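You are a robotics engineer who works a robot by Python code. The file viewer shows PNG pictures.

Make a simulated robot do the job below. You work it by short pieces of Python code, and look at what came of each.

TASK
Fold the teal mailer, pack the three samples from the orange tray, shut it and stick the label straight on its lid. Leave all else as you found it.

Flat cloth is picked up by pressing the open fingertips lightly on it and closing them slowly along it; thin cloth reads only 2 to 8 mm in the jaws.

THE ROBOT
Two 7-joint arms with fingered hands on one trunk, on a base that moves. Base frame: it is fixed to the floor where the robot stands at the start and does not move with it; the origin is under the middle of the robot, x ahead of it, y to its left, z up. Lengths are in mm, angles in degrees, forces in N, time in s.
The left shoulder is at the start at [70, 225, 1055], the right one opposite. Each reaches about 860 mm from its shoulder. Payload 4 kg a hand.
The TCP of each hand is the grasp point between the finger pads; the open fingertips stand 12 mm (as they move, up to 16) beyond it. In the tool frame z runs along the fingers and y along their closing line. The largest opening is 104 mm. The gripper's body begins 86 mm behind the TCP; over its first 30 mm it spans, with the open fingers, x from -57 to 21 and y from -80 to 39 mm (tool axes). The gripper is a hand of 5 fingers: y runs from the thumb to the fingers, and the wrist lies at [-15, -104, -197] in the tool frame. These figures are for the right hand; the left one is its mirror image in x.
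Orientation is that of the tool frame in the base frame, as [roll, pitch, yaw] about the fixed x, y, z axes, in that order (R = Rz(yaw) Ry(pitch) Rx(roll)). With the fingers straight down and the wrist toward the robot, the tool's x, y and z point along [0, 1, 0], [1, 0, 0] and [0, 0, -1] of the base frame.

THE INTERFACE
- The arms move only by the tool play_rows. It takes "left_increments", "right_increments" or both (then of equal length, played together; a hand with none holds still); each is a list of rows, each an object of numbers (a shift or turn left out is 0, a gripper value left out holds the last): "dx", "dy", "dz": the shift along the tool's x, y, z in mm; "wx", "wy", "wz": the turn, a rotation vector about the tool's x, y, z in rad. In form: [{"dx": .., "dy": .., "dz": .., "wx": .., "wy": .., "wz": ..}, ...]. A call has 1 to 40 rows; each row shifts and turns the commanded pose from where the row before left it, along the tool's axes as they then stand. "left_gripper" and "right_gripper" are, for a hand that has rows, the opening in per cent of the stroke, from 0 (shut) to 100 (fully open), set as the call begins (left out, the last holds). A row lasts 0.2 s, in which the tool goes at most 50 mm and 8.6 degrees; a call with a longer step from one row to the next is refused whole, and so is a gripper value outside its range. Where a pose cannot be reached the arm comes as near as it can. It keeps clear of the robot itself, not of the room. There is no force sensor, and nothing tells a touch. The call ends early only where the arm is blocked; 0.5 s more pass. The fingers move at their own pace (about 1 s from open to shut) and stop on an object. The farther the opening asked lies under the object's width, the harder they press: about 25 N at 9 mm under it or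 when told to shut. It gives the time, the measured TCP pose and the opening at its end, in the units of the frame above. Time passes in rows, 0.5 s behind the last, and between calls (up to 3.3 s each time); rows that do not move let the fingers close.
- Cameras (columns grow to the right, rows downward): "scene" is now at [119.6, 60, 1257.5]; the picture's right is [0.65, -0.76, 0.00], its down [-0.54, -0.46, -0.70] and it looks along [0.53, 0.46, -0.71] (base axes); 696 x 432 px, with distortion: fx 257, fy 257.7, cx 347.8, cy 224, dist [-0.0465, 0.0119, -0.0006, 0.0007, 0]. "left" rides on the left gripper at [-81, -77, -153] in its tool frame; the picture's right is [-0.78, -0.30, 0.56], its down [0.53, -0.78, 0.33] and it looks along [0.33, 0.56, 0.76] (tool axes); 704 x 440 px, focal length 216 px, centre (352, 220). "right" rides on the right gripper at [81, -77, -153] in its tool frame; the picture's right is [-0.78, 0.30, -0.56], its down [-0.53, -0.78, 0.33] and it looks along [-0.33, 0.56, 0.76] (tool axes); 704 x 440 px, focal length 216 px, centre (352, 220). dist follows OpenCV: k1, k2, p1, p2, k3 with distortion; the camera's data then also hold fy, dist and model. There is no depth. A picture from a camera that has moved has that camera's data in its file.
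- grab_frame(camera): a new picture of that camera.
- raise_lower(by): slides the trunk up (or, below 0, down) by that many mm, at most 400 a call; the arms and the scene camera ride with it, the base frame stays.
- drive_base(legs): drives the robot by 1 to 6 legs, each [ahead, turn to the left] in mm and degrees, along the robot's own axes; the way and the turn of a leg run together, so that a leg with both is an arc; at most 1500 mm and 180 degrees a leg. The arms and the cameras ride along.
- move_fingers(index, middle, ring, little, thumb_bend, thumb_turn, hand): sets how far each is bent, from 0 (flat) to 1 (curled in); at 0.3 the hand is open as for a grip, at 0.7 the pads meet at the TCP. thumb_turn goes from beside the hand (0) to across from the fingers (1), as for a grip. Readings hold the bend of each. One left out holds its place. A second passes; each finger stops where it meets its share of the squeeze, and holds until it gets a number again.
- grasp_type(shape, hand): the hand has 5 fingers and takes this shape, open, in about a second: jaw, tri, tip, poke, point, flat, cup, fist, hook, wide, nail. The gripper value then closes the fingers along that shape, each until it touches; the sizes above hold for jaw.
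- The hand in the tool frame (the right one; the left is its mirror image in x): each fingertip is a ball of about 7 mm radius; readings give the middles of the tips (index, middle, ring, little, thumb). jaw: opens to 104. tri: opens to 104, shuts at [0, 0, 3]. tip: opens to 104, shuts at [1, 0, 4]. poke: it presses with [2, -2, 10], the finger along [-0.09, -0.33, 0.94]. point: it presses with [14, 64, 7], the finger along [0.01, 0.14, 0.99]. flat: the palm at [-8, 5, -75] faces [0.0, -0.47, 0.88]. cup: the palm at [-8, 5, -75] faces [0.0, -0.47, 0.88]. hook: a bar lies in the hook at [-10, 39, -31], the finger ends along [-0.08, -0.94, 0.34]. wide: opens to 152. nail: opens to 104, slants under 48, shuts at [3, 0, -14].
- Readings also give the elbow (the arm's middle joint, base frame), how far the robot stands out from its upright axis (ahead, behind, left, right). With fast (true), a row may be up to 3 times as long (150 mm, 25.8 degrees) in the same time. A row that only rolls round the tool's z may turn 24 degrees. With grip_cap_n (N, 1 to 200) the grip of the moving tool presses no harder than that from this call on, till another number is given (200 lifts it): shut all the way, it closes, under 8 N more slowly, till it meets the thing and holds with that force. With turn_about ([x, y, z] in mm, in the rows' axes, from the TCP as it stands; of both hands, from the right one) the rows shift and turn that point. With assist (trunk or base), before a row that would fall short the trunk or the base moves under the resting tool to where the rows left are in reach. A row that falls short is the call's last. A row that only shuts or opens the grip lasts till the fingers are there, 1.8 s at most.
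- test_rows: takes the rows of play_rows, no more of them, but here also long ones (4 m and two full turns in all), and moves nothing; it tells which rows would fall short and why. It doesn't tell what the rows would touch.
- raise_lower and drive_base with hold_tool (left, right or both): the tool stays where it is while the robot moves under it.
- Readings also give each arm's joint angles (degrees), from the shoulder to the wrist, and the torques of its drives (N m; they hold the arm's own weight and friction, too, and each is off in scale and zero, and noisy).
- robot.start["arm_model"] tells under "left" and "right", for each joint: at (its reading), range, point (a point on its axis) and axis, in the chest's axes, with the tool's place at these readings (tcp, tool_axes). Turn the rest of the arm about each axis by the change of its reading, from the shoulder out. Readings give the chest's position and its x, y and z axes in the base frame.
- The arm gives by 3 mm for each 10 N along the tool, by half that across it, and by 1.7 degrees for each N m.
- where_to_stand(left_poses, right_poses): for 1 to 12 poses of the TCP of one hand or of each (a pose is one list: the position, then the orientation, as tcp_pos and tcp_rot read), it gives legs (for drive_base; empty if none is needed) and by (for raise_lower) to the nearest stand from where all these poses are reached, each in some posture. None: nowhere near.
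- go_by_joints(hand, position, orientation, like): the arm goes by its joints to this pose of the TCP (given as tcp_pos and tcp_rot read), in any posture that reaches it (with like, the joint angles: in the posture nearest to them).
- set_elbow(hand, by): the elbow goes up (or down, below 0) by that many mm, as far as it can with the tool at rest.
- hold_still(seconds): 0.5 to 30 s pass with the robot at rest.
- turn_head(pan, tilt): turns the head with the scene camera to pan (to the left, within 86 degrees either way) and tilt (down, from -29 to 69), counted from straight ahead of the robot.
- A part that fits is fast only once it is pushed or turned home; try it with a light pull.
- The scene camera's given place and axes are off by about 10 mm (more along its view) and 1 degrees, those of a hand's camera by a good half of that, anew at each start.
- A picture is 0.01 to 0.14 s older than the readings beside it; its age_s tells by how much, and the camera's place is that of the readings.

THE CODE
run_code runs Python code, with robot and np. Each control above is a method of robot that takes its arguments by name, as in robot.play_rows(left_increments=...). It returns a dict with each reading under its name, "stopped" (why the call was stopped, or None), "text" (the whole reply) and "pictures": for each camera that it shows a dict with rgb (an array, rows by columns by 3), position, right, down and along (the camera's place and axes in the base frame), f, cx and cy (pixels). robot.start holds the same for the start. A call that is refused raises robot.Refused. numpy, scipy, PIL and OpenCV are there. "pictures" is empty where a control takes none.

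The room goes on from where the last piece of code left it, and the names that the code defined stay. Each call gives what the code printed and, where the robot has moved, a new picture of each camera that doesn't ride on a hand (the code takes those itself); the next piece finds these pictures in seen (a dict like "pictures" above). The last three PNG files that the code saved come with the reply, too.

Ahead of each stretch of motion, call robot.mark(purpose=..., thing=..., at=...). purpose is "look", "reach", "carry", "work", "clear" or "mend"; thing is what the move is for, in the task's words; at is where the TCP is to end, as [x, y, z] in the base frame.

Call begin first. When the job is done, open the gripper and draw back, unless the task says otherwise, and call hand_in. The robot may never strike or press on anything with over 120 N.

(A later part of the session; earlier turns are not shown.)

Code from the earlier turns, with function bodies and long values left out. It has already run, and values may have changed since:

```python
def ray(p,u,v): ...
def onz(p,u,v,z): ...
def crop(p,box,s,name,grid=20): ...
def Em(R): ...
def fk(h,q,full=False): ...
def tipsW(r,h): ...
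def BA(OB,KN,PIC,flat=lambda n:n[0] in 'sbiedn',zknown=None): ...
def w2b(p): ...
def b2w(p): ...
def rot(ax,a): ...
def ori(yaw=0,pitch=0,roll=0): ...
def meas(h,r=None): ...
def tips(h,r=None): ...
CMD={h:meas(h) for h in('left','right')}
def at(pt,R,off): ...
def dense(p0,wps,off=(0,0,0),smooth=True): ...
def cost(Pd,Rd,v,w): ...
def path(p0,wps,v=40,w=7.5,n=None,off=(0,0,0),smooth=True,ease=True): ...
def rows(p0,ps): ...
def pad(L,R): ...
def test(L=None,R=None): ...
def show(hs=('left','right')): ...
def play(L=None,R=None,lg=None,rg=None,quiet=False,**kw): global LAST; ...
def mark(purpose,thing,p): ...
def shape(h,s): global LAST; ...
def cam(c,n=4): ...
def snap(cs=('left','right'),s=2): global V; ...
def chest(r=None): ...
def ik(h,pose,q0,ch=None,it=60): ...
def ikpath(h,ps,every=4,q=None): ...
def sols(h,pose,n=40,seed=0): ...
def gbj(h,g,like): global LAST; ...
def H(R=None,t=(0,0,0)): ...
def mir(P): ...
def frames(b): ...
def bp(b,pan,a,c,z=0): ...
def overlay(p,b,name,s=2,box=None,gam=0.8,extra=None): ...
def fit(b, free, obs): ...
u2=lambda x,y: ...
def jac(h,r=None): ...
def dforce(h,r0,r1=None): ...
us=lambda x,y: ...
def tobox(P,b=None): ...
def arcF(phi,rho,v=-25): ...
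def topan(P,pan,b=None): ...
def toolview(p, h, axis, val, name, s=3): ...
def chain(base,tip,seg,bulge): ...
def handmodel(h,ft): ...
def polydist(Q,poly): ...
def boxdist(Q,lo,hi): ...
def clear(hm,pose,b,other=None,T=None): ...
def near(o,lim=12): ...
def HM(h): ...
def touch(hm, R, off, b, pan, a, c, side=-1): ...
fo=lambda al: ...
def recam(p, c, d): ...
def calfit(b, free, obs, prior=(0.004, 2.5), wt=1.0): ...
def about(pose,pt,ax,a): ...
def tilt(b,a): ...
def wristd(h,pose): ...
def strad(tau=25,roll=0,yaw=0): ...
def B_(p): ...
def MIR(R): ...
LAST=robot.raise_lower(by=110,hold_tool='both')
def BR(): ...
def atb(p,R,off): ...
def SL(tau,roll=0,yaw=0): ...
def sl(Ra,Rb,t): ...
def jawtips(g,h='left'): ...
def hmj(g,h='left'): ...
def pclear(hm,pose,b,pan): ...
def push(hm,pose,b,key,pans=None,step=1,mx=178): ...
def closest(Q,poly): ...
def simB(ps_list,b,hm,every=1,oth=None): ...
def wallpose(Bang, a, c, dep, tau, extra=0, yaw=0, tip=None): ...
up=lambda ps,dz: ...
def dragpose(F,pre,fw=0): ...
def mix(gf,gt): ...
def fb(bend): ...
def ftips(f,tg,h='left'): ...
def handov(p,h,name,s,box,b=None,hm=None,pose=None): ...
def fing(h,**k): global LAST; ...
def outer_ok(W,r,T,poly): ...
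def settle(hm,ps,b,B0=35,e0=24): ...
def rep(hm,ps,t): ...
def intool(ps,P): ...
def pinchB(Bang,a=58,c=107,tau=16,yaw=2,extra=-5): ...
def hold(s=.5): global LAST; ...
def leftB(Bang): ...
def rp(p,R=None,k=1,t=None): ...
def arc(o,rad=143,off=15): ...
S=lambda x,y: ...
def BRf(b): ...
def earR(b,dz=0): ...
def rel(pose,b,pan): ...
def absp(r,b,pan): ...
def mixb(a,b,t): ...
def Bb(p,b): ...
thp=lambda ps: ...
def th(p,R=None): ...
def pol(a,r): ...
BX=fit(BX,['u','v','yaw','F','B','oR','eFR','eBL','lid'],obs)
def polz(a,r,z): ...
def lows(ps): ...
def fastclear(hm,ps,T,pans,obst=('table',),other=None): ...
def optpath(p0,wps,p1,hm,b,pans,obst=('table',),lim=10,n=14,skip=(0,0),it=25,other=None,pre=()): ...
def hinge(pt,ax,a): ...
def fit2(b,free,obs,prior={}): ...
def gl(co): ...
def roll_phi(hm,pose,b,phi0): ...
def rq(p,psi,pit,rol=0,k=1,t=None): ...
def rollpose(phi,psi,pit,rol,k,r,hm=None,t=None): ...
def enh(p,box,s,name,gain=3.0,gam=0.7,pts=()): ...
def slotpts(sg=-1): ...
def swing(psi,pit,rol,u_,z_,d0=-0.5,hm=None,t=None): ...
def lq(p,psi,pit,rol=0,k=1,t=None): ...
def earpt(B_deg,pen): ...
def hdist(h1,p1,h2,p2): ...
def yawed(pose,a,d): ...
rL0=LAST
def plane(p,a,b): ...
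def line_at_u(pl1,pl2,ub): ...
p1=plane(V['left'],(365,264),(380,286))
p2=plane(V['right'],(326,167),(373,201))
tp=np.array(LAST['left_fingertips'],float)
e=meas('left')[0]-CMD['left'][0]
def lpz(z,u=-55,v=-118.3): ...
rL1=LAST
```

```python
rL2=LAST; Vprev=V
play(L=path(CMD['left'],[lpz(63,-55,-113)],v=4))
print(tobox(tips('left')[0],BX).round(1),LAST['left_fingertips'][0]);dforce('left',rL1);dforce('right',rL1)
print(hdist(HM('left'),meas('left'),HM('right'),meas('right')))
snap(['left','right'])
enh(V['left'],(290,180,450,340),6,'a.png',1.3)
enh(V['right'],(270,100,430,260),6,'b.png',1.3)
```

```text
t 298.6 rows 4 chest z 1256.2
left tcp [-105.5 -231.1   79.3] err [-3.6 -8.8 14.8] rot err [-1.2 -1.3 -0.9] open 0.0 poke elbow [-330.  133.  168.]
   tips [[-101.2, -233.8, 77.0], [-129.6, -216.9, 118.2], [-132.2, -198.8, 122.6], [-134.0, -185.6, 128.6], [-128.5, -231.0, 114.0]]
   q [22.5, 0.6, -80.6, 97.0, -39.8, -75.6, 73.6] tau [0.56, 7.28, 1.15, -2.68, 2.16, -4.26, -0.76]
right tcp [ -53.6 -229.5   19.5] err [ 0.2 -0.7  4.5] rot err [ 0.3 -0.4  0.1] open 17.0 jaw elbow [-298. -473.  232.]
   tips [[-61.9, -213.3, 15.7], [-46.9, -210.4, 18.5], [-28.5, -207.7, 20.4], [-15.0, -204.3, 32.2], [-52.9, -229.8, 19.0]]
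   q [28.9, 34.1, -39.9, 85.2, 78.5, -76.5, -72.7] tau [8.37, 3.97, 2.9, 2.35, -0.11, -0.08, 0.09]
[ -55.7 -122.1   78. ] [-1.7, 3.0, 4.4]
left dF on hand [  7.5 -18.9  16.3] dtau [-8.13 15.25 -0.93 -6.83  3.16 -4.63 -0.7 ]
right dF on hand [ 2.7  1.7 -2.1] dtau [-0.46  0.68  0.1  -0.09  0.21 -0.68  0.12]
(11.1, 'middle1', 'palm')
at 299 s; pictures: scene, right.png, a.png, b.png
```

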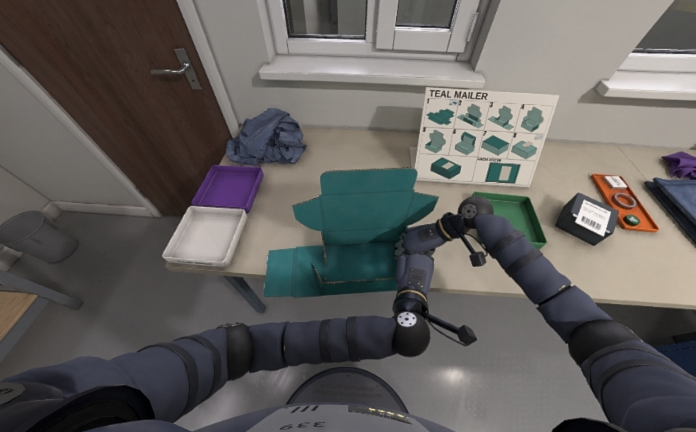

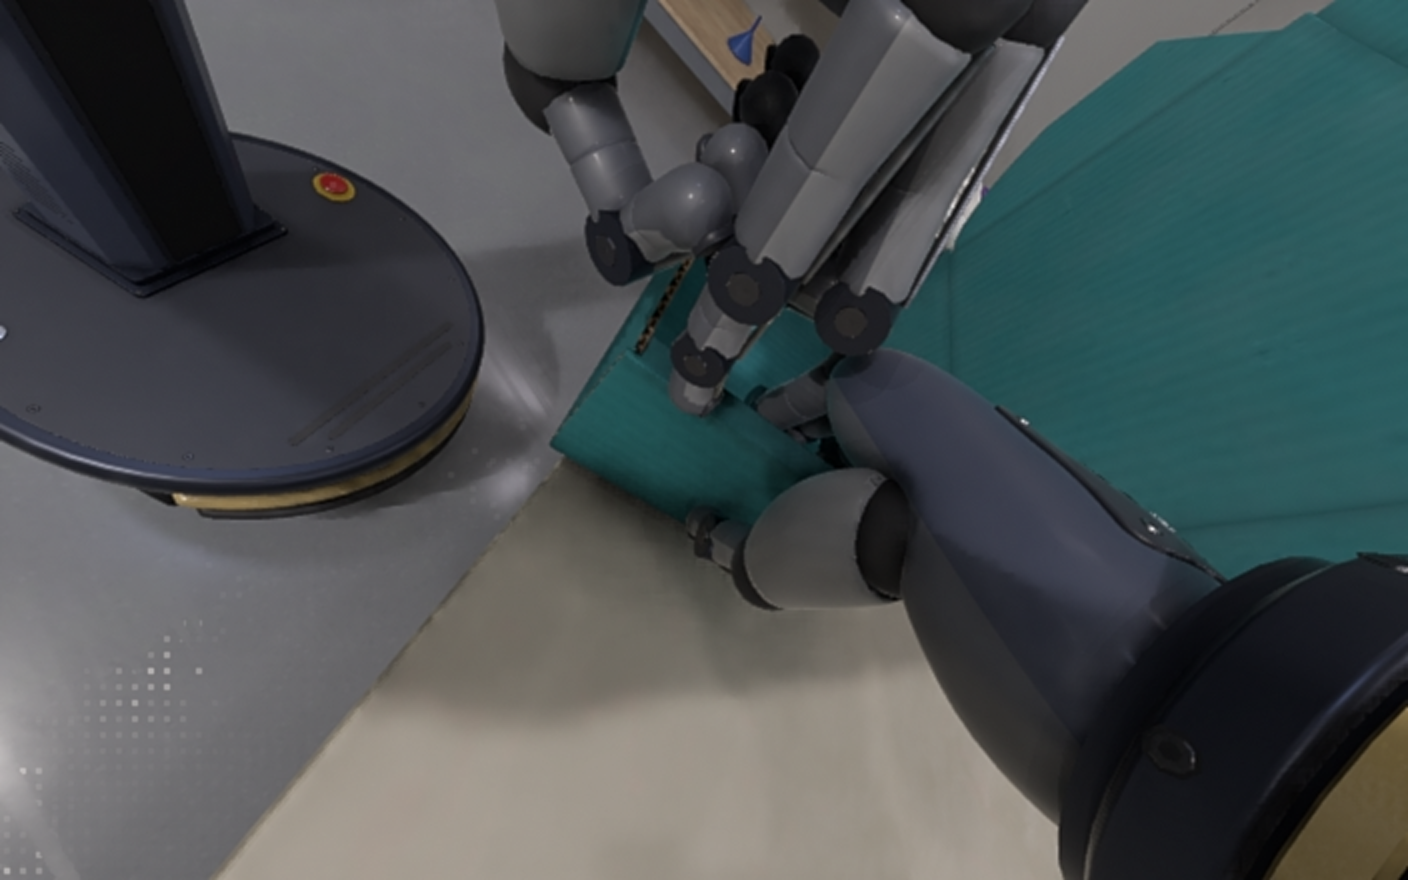

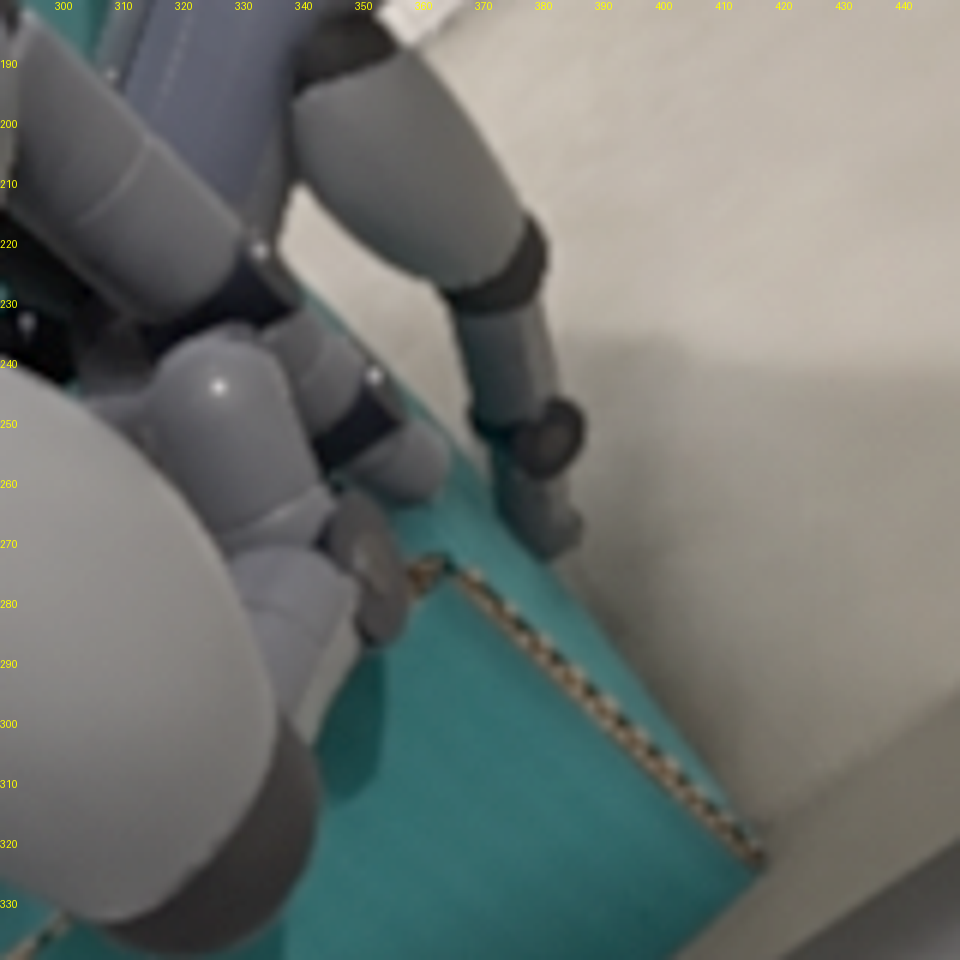

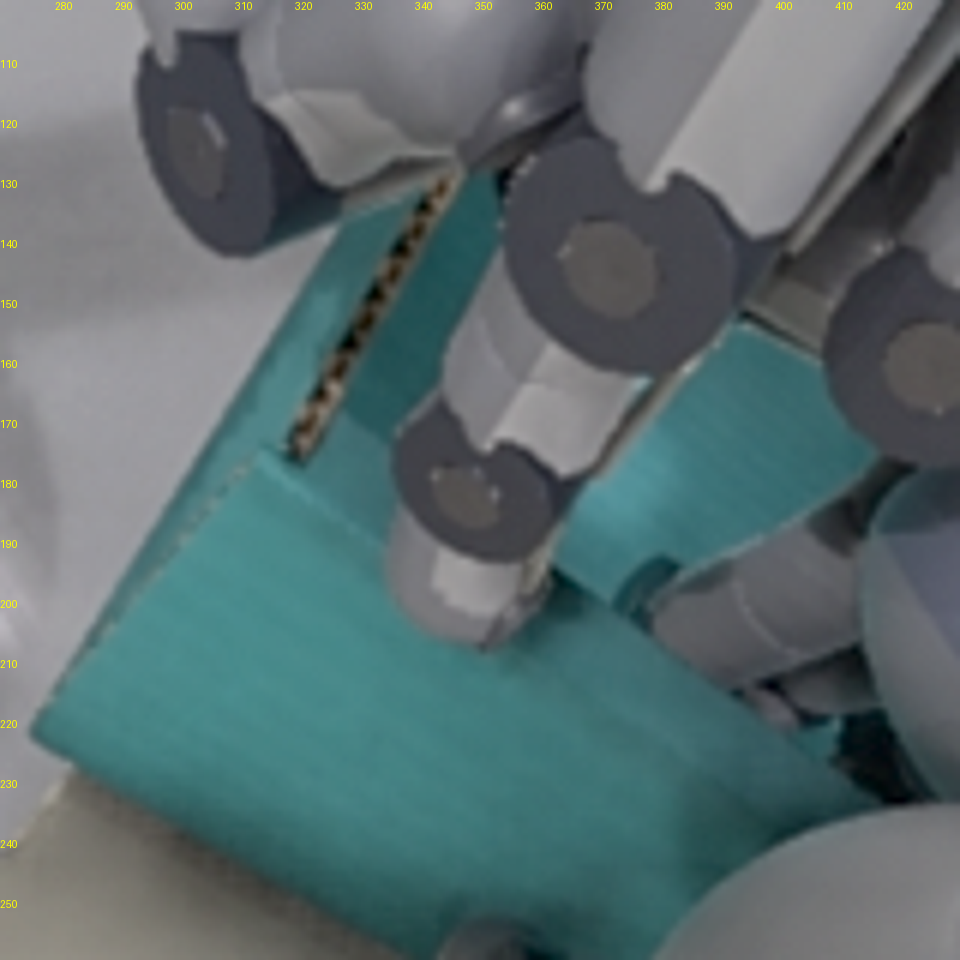

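```python
print(hdist(HM('left'),lpz(80,-56,-112),HM('right'),meas('right')))
mark('mend','teal mailer: press the right wall top over its inner wall',lpz(72,-56,-112)[0])
ps=path(CMD['left'],[lpz(76,-55.5,-118),lpz(88,-56,-116)],v=9,ease=False)+path(lpz(88,-56,-116),[lpz(88,-56,-112)],n=1)+path(lpz(88,-56,-112),[lpz(73,-56,-112)],v=5)
play(L=ps)
print(tobox(tips('left')[0],BX).round(1),LAST['left_fingertips'][0]);dforce('left',rL1);dforce('right',rL1)
print(hdist(HM('left'),meas('left'),HM('right'),meas('right')))
snap(['left','right'])
enh(V['left'],(290,180,450,340),6,'a.png',1.3)
enh(V['right'],(270,100,430,260),6,'b.png',1.3)
```

```text
(9.8, 'middle1', 'palm')
t 300.6 rows 8 chest z 1256.1
left tcp [-105.  -223.6   84.2] err [-2.  -2.1  9.7] rot err [-0.7 -0.8 -0.2] open 0.0 poke elbow [-325.  136.  166.]
   tips [[-103.4, -225.7, 81.9], [-129.0, -210.0, 123.4], [-131.8, -192.0, 128.0], [-133.7, -178.9, 134.2], [-127.7, -224.1, 119.1]]
   q [22.8, 1.1, -80.4, 98.7, -38.8, -77.2, 72.4] tau [5.21, -2.82, 1.55, -0.02, 1.06, -0.54, -0.27]
right tcp [ -53.6 -229.    19.4] err [ 0.2 -0.2  4.4] rot err [ 0.1 -0.5  0.2] open 16.5 jaw elbow [-298. -476.  233.]
   tips [[-61.9, -212.8, 15.5], [-46.8, -209.9, 18.4], [-28.9, -207.1, 20.9], [-15.0, -203.7, 32.1], [-52.8, -229.3, 18.9]]
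   q [28.9, 34.2, -39.9, 85.3, 78.4, -76.6, -72.7] tau [8.02, 4.14, 3.29, 3.01, 0.15, 0.15, 0.08]
[ -56.6 -113.7   82.9] [-1.7, 0.7, 3.0]
left dF on hand [-1.7 -0.5 12.4] dtau [-3.48  5.15 -0.53 -4.17  2.06 -0.91 -0.21]
right dF on hand [ 2.7  1.1 -2.7] dtau [-0.81  0.85  0.49  0.57  0.47 -0.45  0.11]
(13.1, 'middle1', 'palm')
at 301 s; pictures: scene, right.png, a.png, b.png
```

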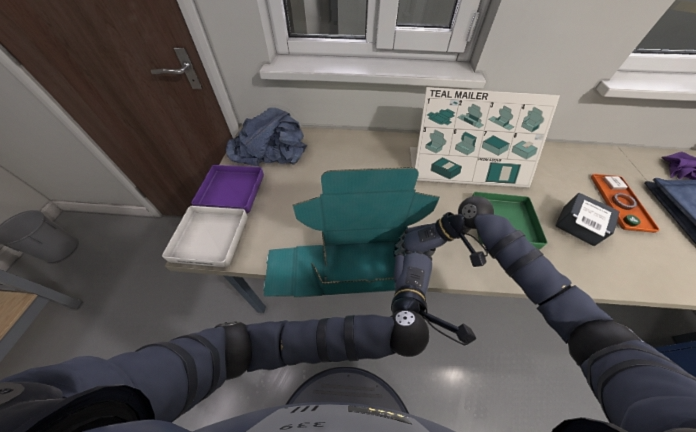

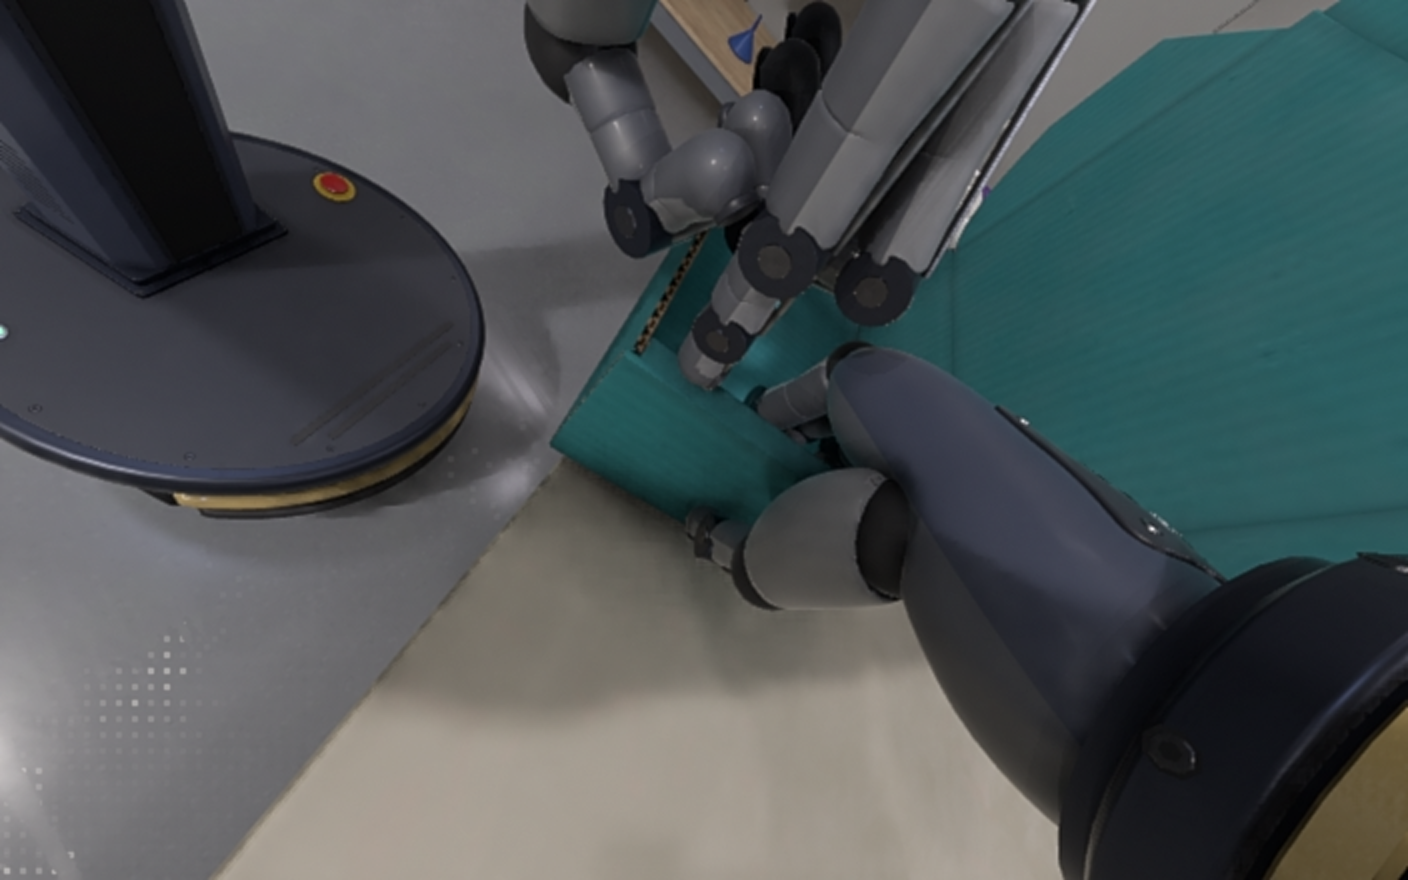

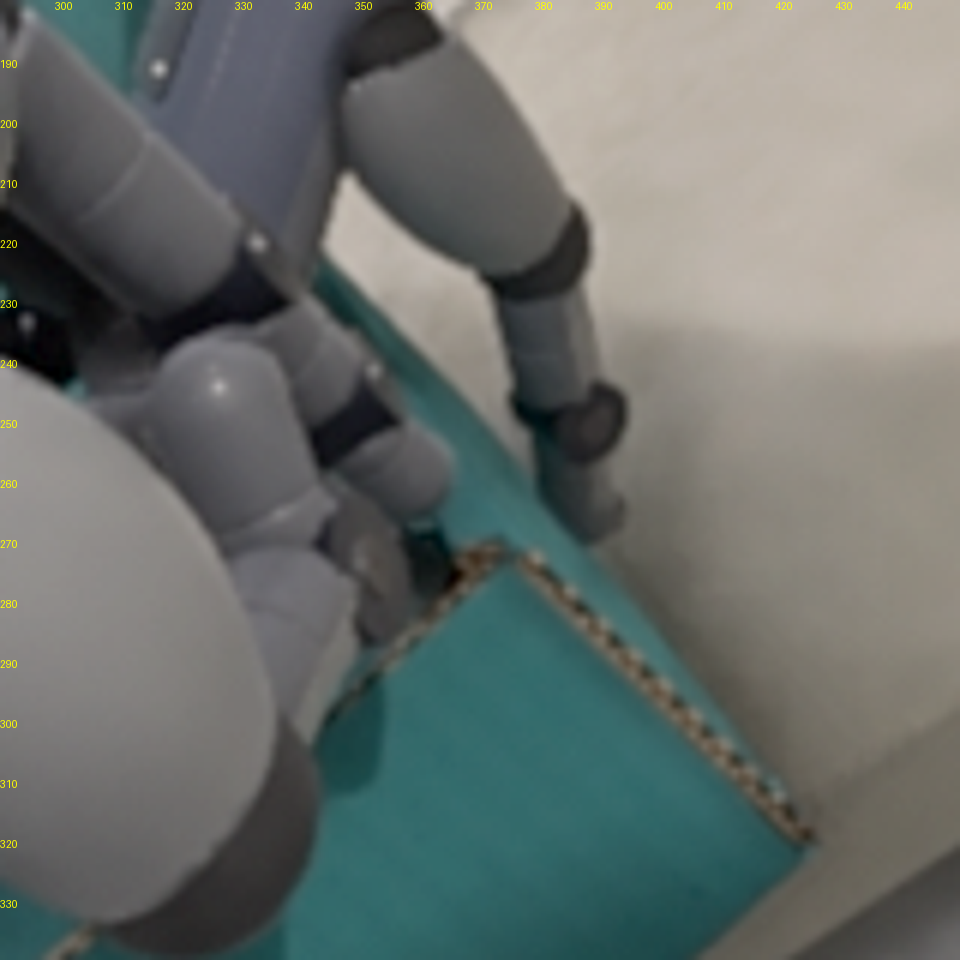

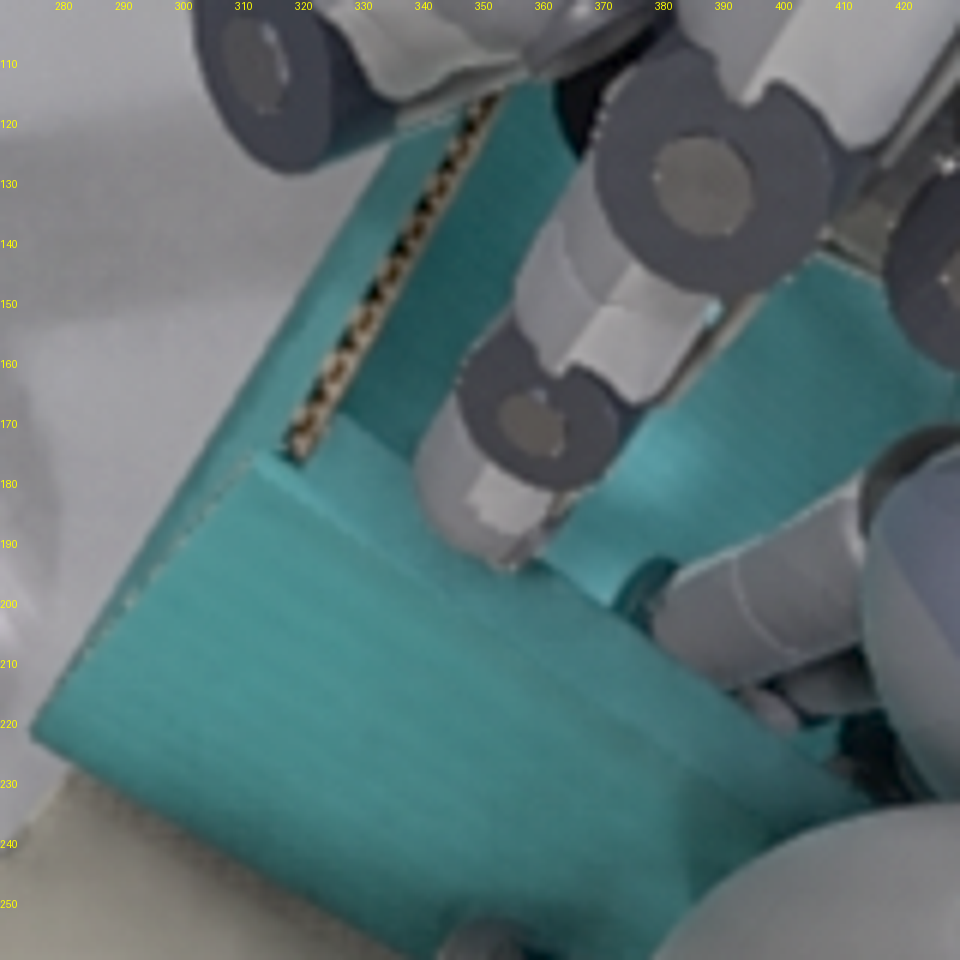

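```python
Vprev=V
mark('work','teal mailer: press the right wall top down',lpz(60,-55,-111.5)[0])
play(L=path(CMD['left'],[lpz(59,-55,-111.5)],v=5))
print(tobox(tips('left')[0],BX).round(1),LAST['left_fingertips'][0]);dforce('left',rL1);dforce('right',rL1)
print(hdist(HM('left'),meas('left'),HM('right'),meas('right')))
snap(['left','right'])
enh(V['left'],(290,180,450,340),6,'a.png',1.3)
enh(V['right'],(270,100,430,260),6,'b.png',1.3)
```

```text
t 301.9 rows 4 chest z 1255.6
left tcp [-106.9 -226.4   82.3] err [-4.8 -5.6 21.8] rot err [-1.4 -1.5 -0.7] open 0.0 poke elbow [-330.  138.  165.]
   tips [[-104.7, -229.1, 80.3], [-131.3, -212.2, 121.0], [-134.0, -194.1, 125.4], [-135.9, -181.0, 131.4], [-130.1, -226.4, 116.9]]
   q [22.3, 1.1, -80.6, 97.9, -40.1, -75.9, 73.7] tau [-0.58, 6.49, 0.19, -4.65, 3.73, -2.4, -0.65]
right tcp [ -53.2 -230.3   20.1] err [ 0.5 -1.6  5.1] rot err [-0.  -0.5  0.1] open 16.4 jaw elbow [-298. -474.  235.]
   tips [[-61.5, -214.1, 16.2], [-46.5, -211.3, 19.1], [-28.5, -208.5, 21.6], [-14.7, -205.1, 32.7], [-53.1, -232.2, 18.9]]
   q [29.0, 34.1, -39.9, 85.0, 78.3, -76.6, -72.6] tau [8.2, 2.43, 2.36, 4.02, 1.03, -0.12, 0.12]
[ -58.5 -117.    81.3] [-2.1, 1.4, 3.1]
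left dF on hand [ 0.8 -6.8 26.8] dtau [-9.27 14.46 -1.89 -8.8   4.73 -2.77 -0.59]
right dF on hand [ 5.2 -1.3 -4.8] dtau [-0.63 -0.86 -0.44  1.58  1.35 -0.72  0.15]
(14.1, 'middle1', 'palm')
at 302 s; pictures: scene, right.png, a.png, b.png
```

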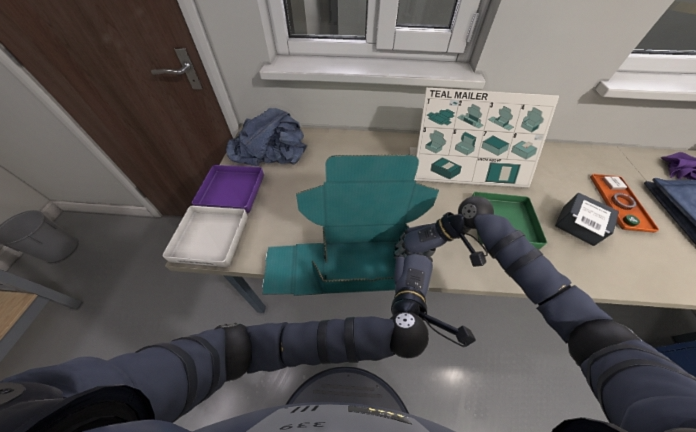

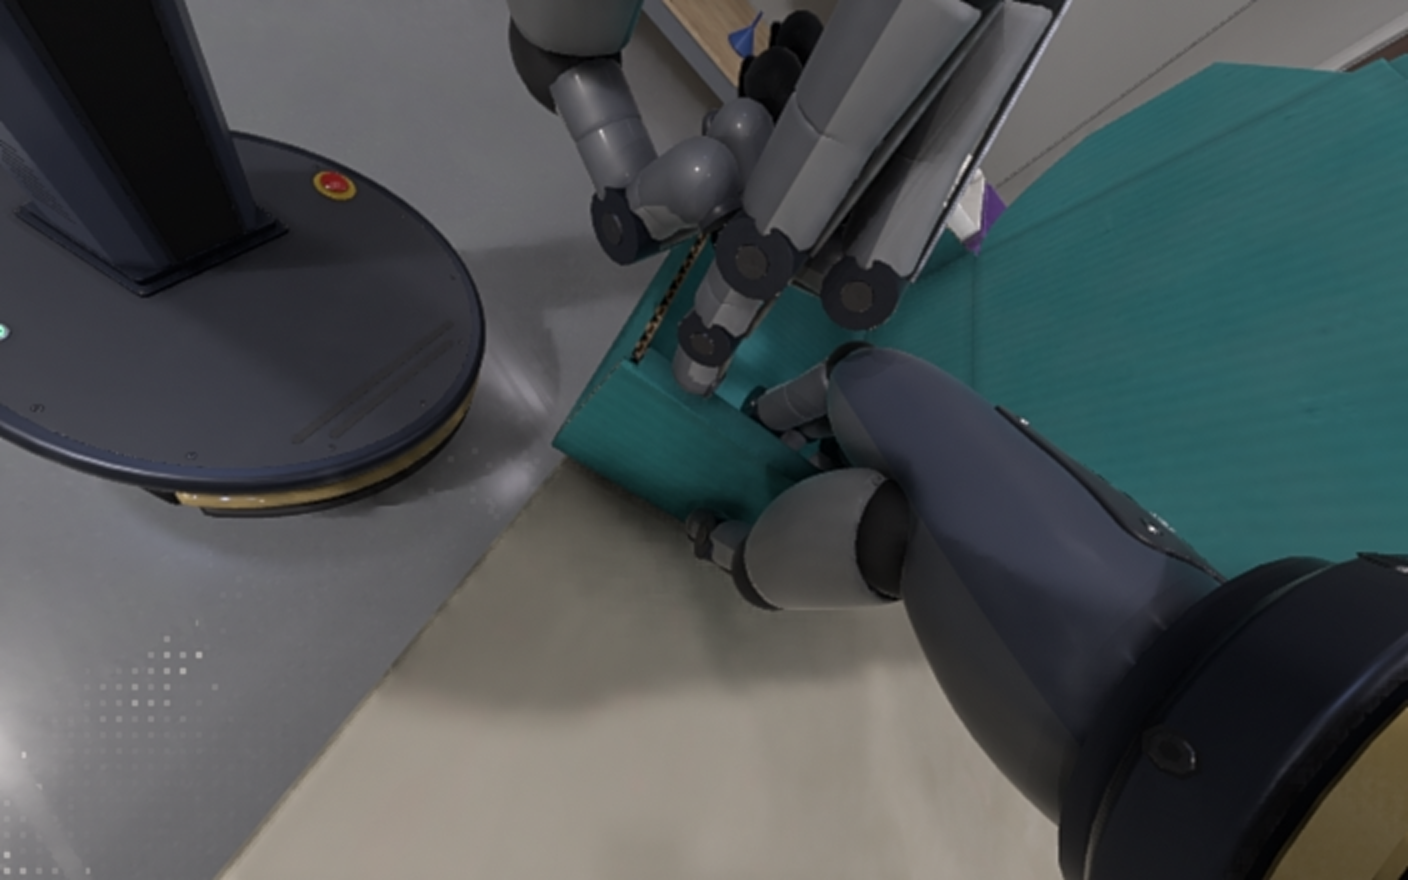

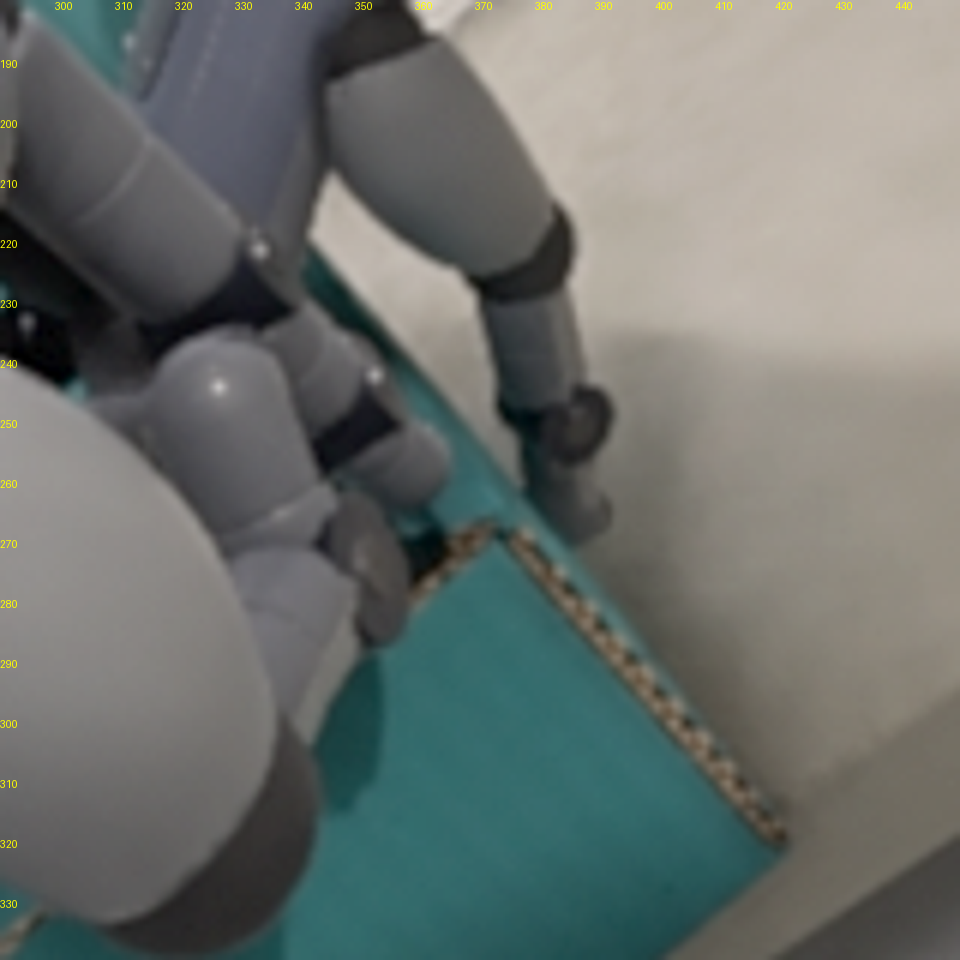

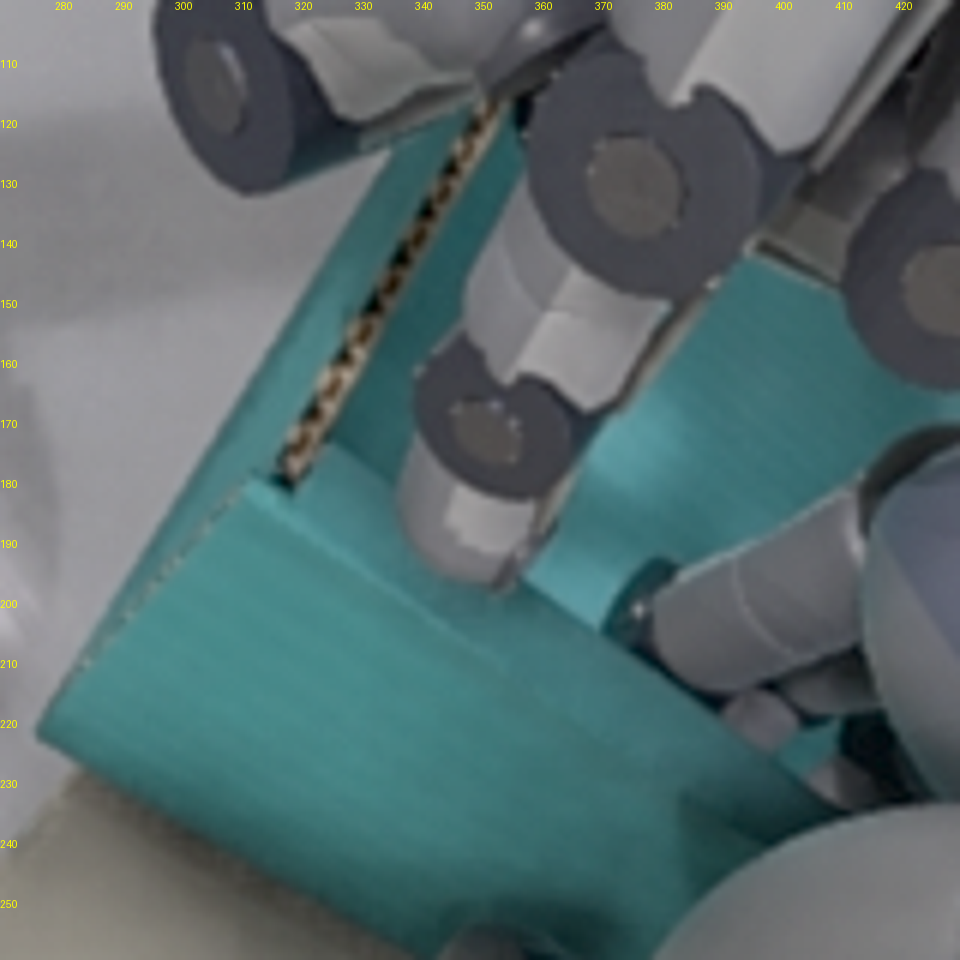

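```python
overlay(V['scene'],BX,'scene.png',4,(210,80,480,320))
crop(Vprev['scene'],(230,130,470,320),5,'a.png');crop(V['scene'],(230,130,470,320),5,'b.png')
```

```text
at 302 s; pictures: scene.png, a.png, b.png
```

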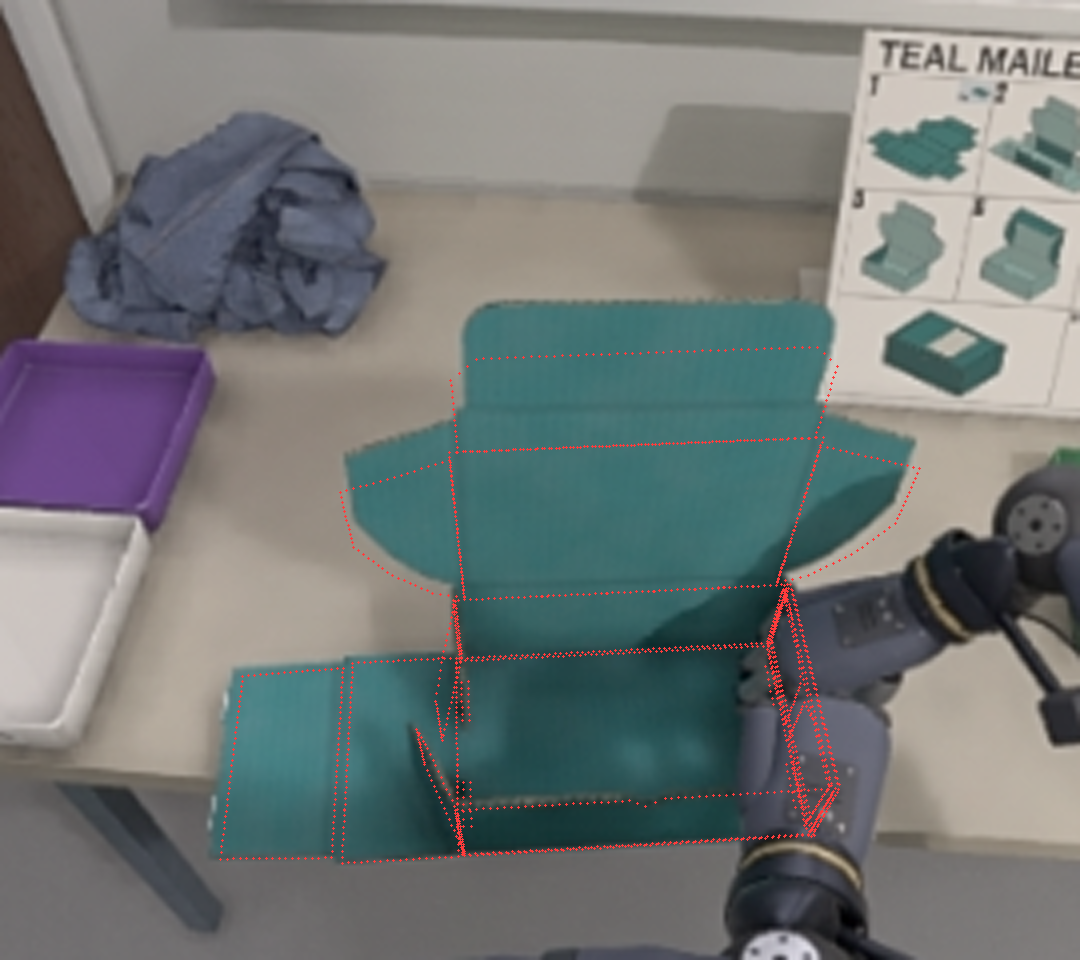

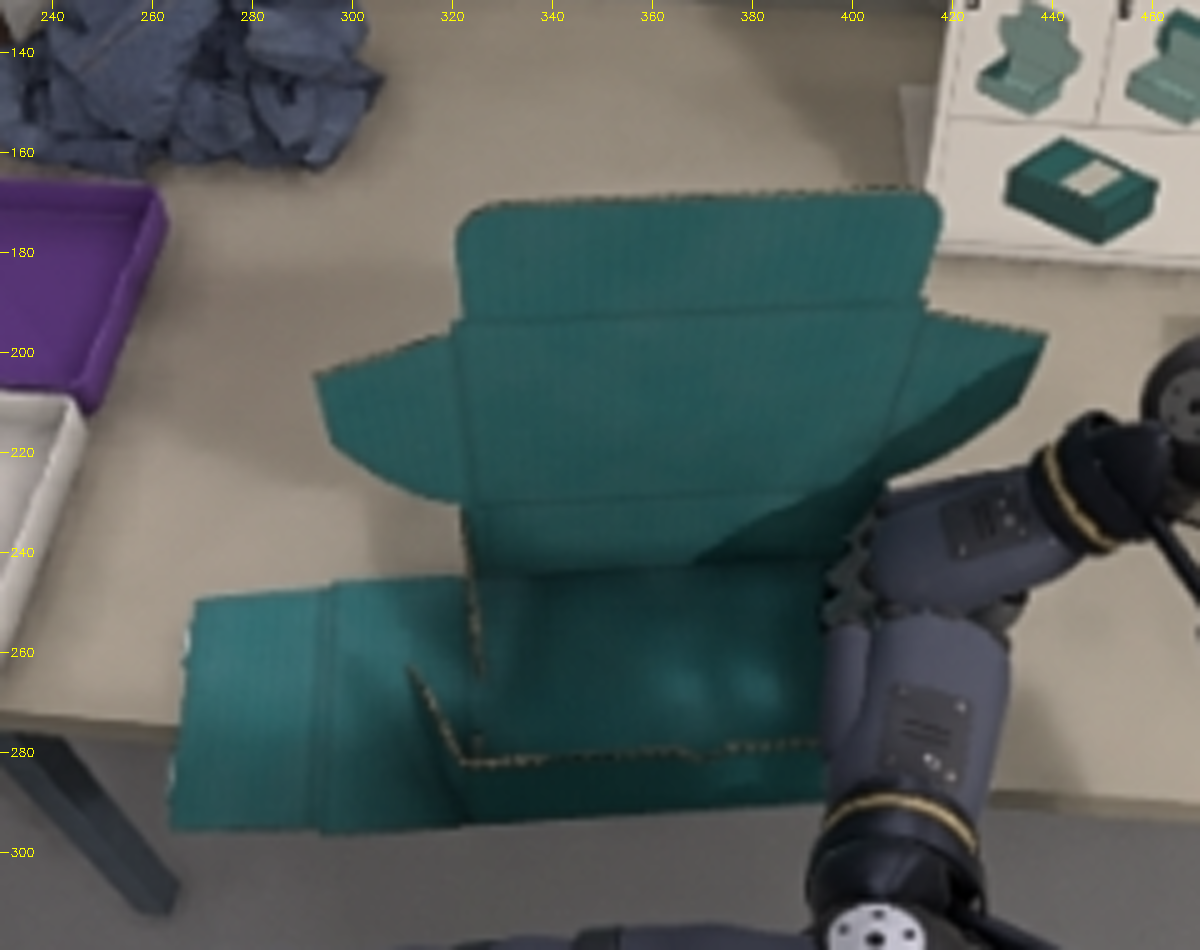

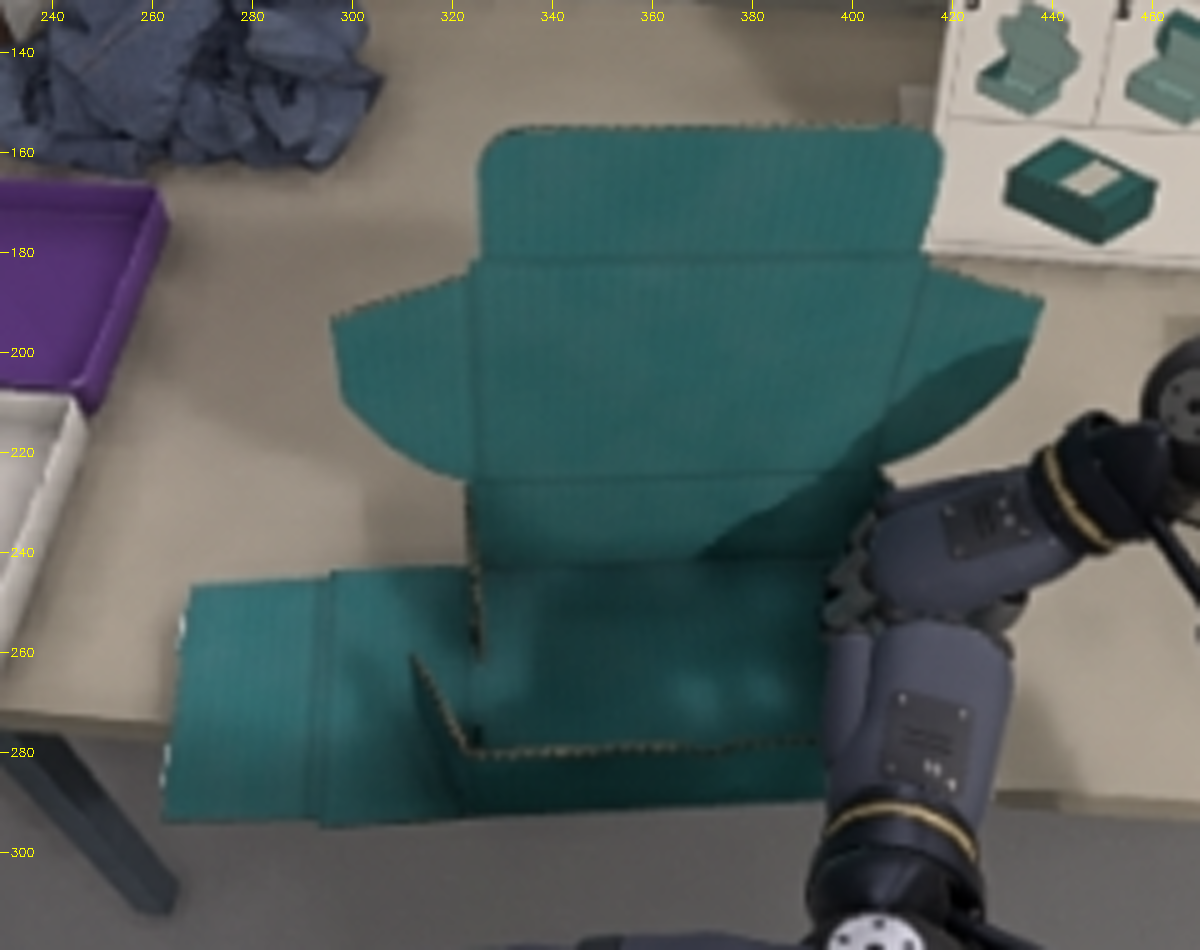

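```python
Vprev=V
mark('clear','teal mailer: ease off the right wall top',lpz(87,-56,-112.5)[0])
play(L=path(CMD['left'],[lpz(87,-56,-112.5)],v=8))
print(tobox(tips('left')[0],BX).round(1),LAST['left_fingertips'][0]);dforce('left',rL1);dforce('right',rL1)
snap(['left','right'])
enh(V['left'],(290,180,450,340),6,'a.png',1.3)
enh(V['right'],(270,100,430,260),6,'b.png',1.3)
overlay(V['scene'],BX,'scene.png',4,(210,80,480,320))
```

```text
t 303.3 rows 5 chest z 1255.5
left tcp [-105.8 -223.1   91.9] err [-2.9 -1.2  3.4] rot err [-0.2 -0.3 -0.1] open 0.0 poke elbow [-332.  132.  166.]
   tips [[-105.2, -225.1, 88.7], [-129.4, -210.0, 131.5], [-132.2, -192.0, 136.2], [-134.1, -179.0, 142.5], [-128.2, -224.0, 127.0]]
   q [22.5, 0.7, -79.4, 99.9, -38.1, -78.1, 70.2] tau [9.21, -8.82, 2.23, 4.3, -1.0, 0.36, -0.06]
right tcp [ -52.1 -228.    20.2] err [1.6 0.7 5.2] rot err [ 0.  -0.2  0.3] open 15.9 jaw elbow [-298. -474.  235.]
   tips [[-60.5, -211.9, 16.4], [-44.2, -209.4, 18.9], [-28.0, -205.5, 22.2], [-13.4, -202.8, 32.7], [-51.5, -228.9, 19.2]]
   q [29.0, 34.1, -40.0, 85.3, 78.5, -76.9, -72.6] tau [9.49, 3.94, 3.41, 2.04, -0.25, 0.64, 0.01]
[ -58.4 -112.9   89.7] [-1.8, -0.6, 3.3]
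left dF on hand [ 0.   0.3 -0.7] dtau [ 0.52 -0.85  0.15  0.15  0.   -0.01  0.  ]
right dF on hand [-0.3  0.9 -1.4] dtau [ 0.66  0.65  0.61 -0.4   0.07  0.04  0.04]
at 303 s; pictures: scene, a.png, b.png, scene.png
```

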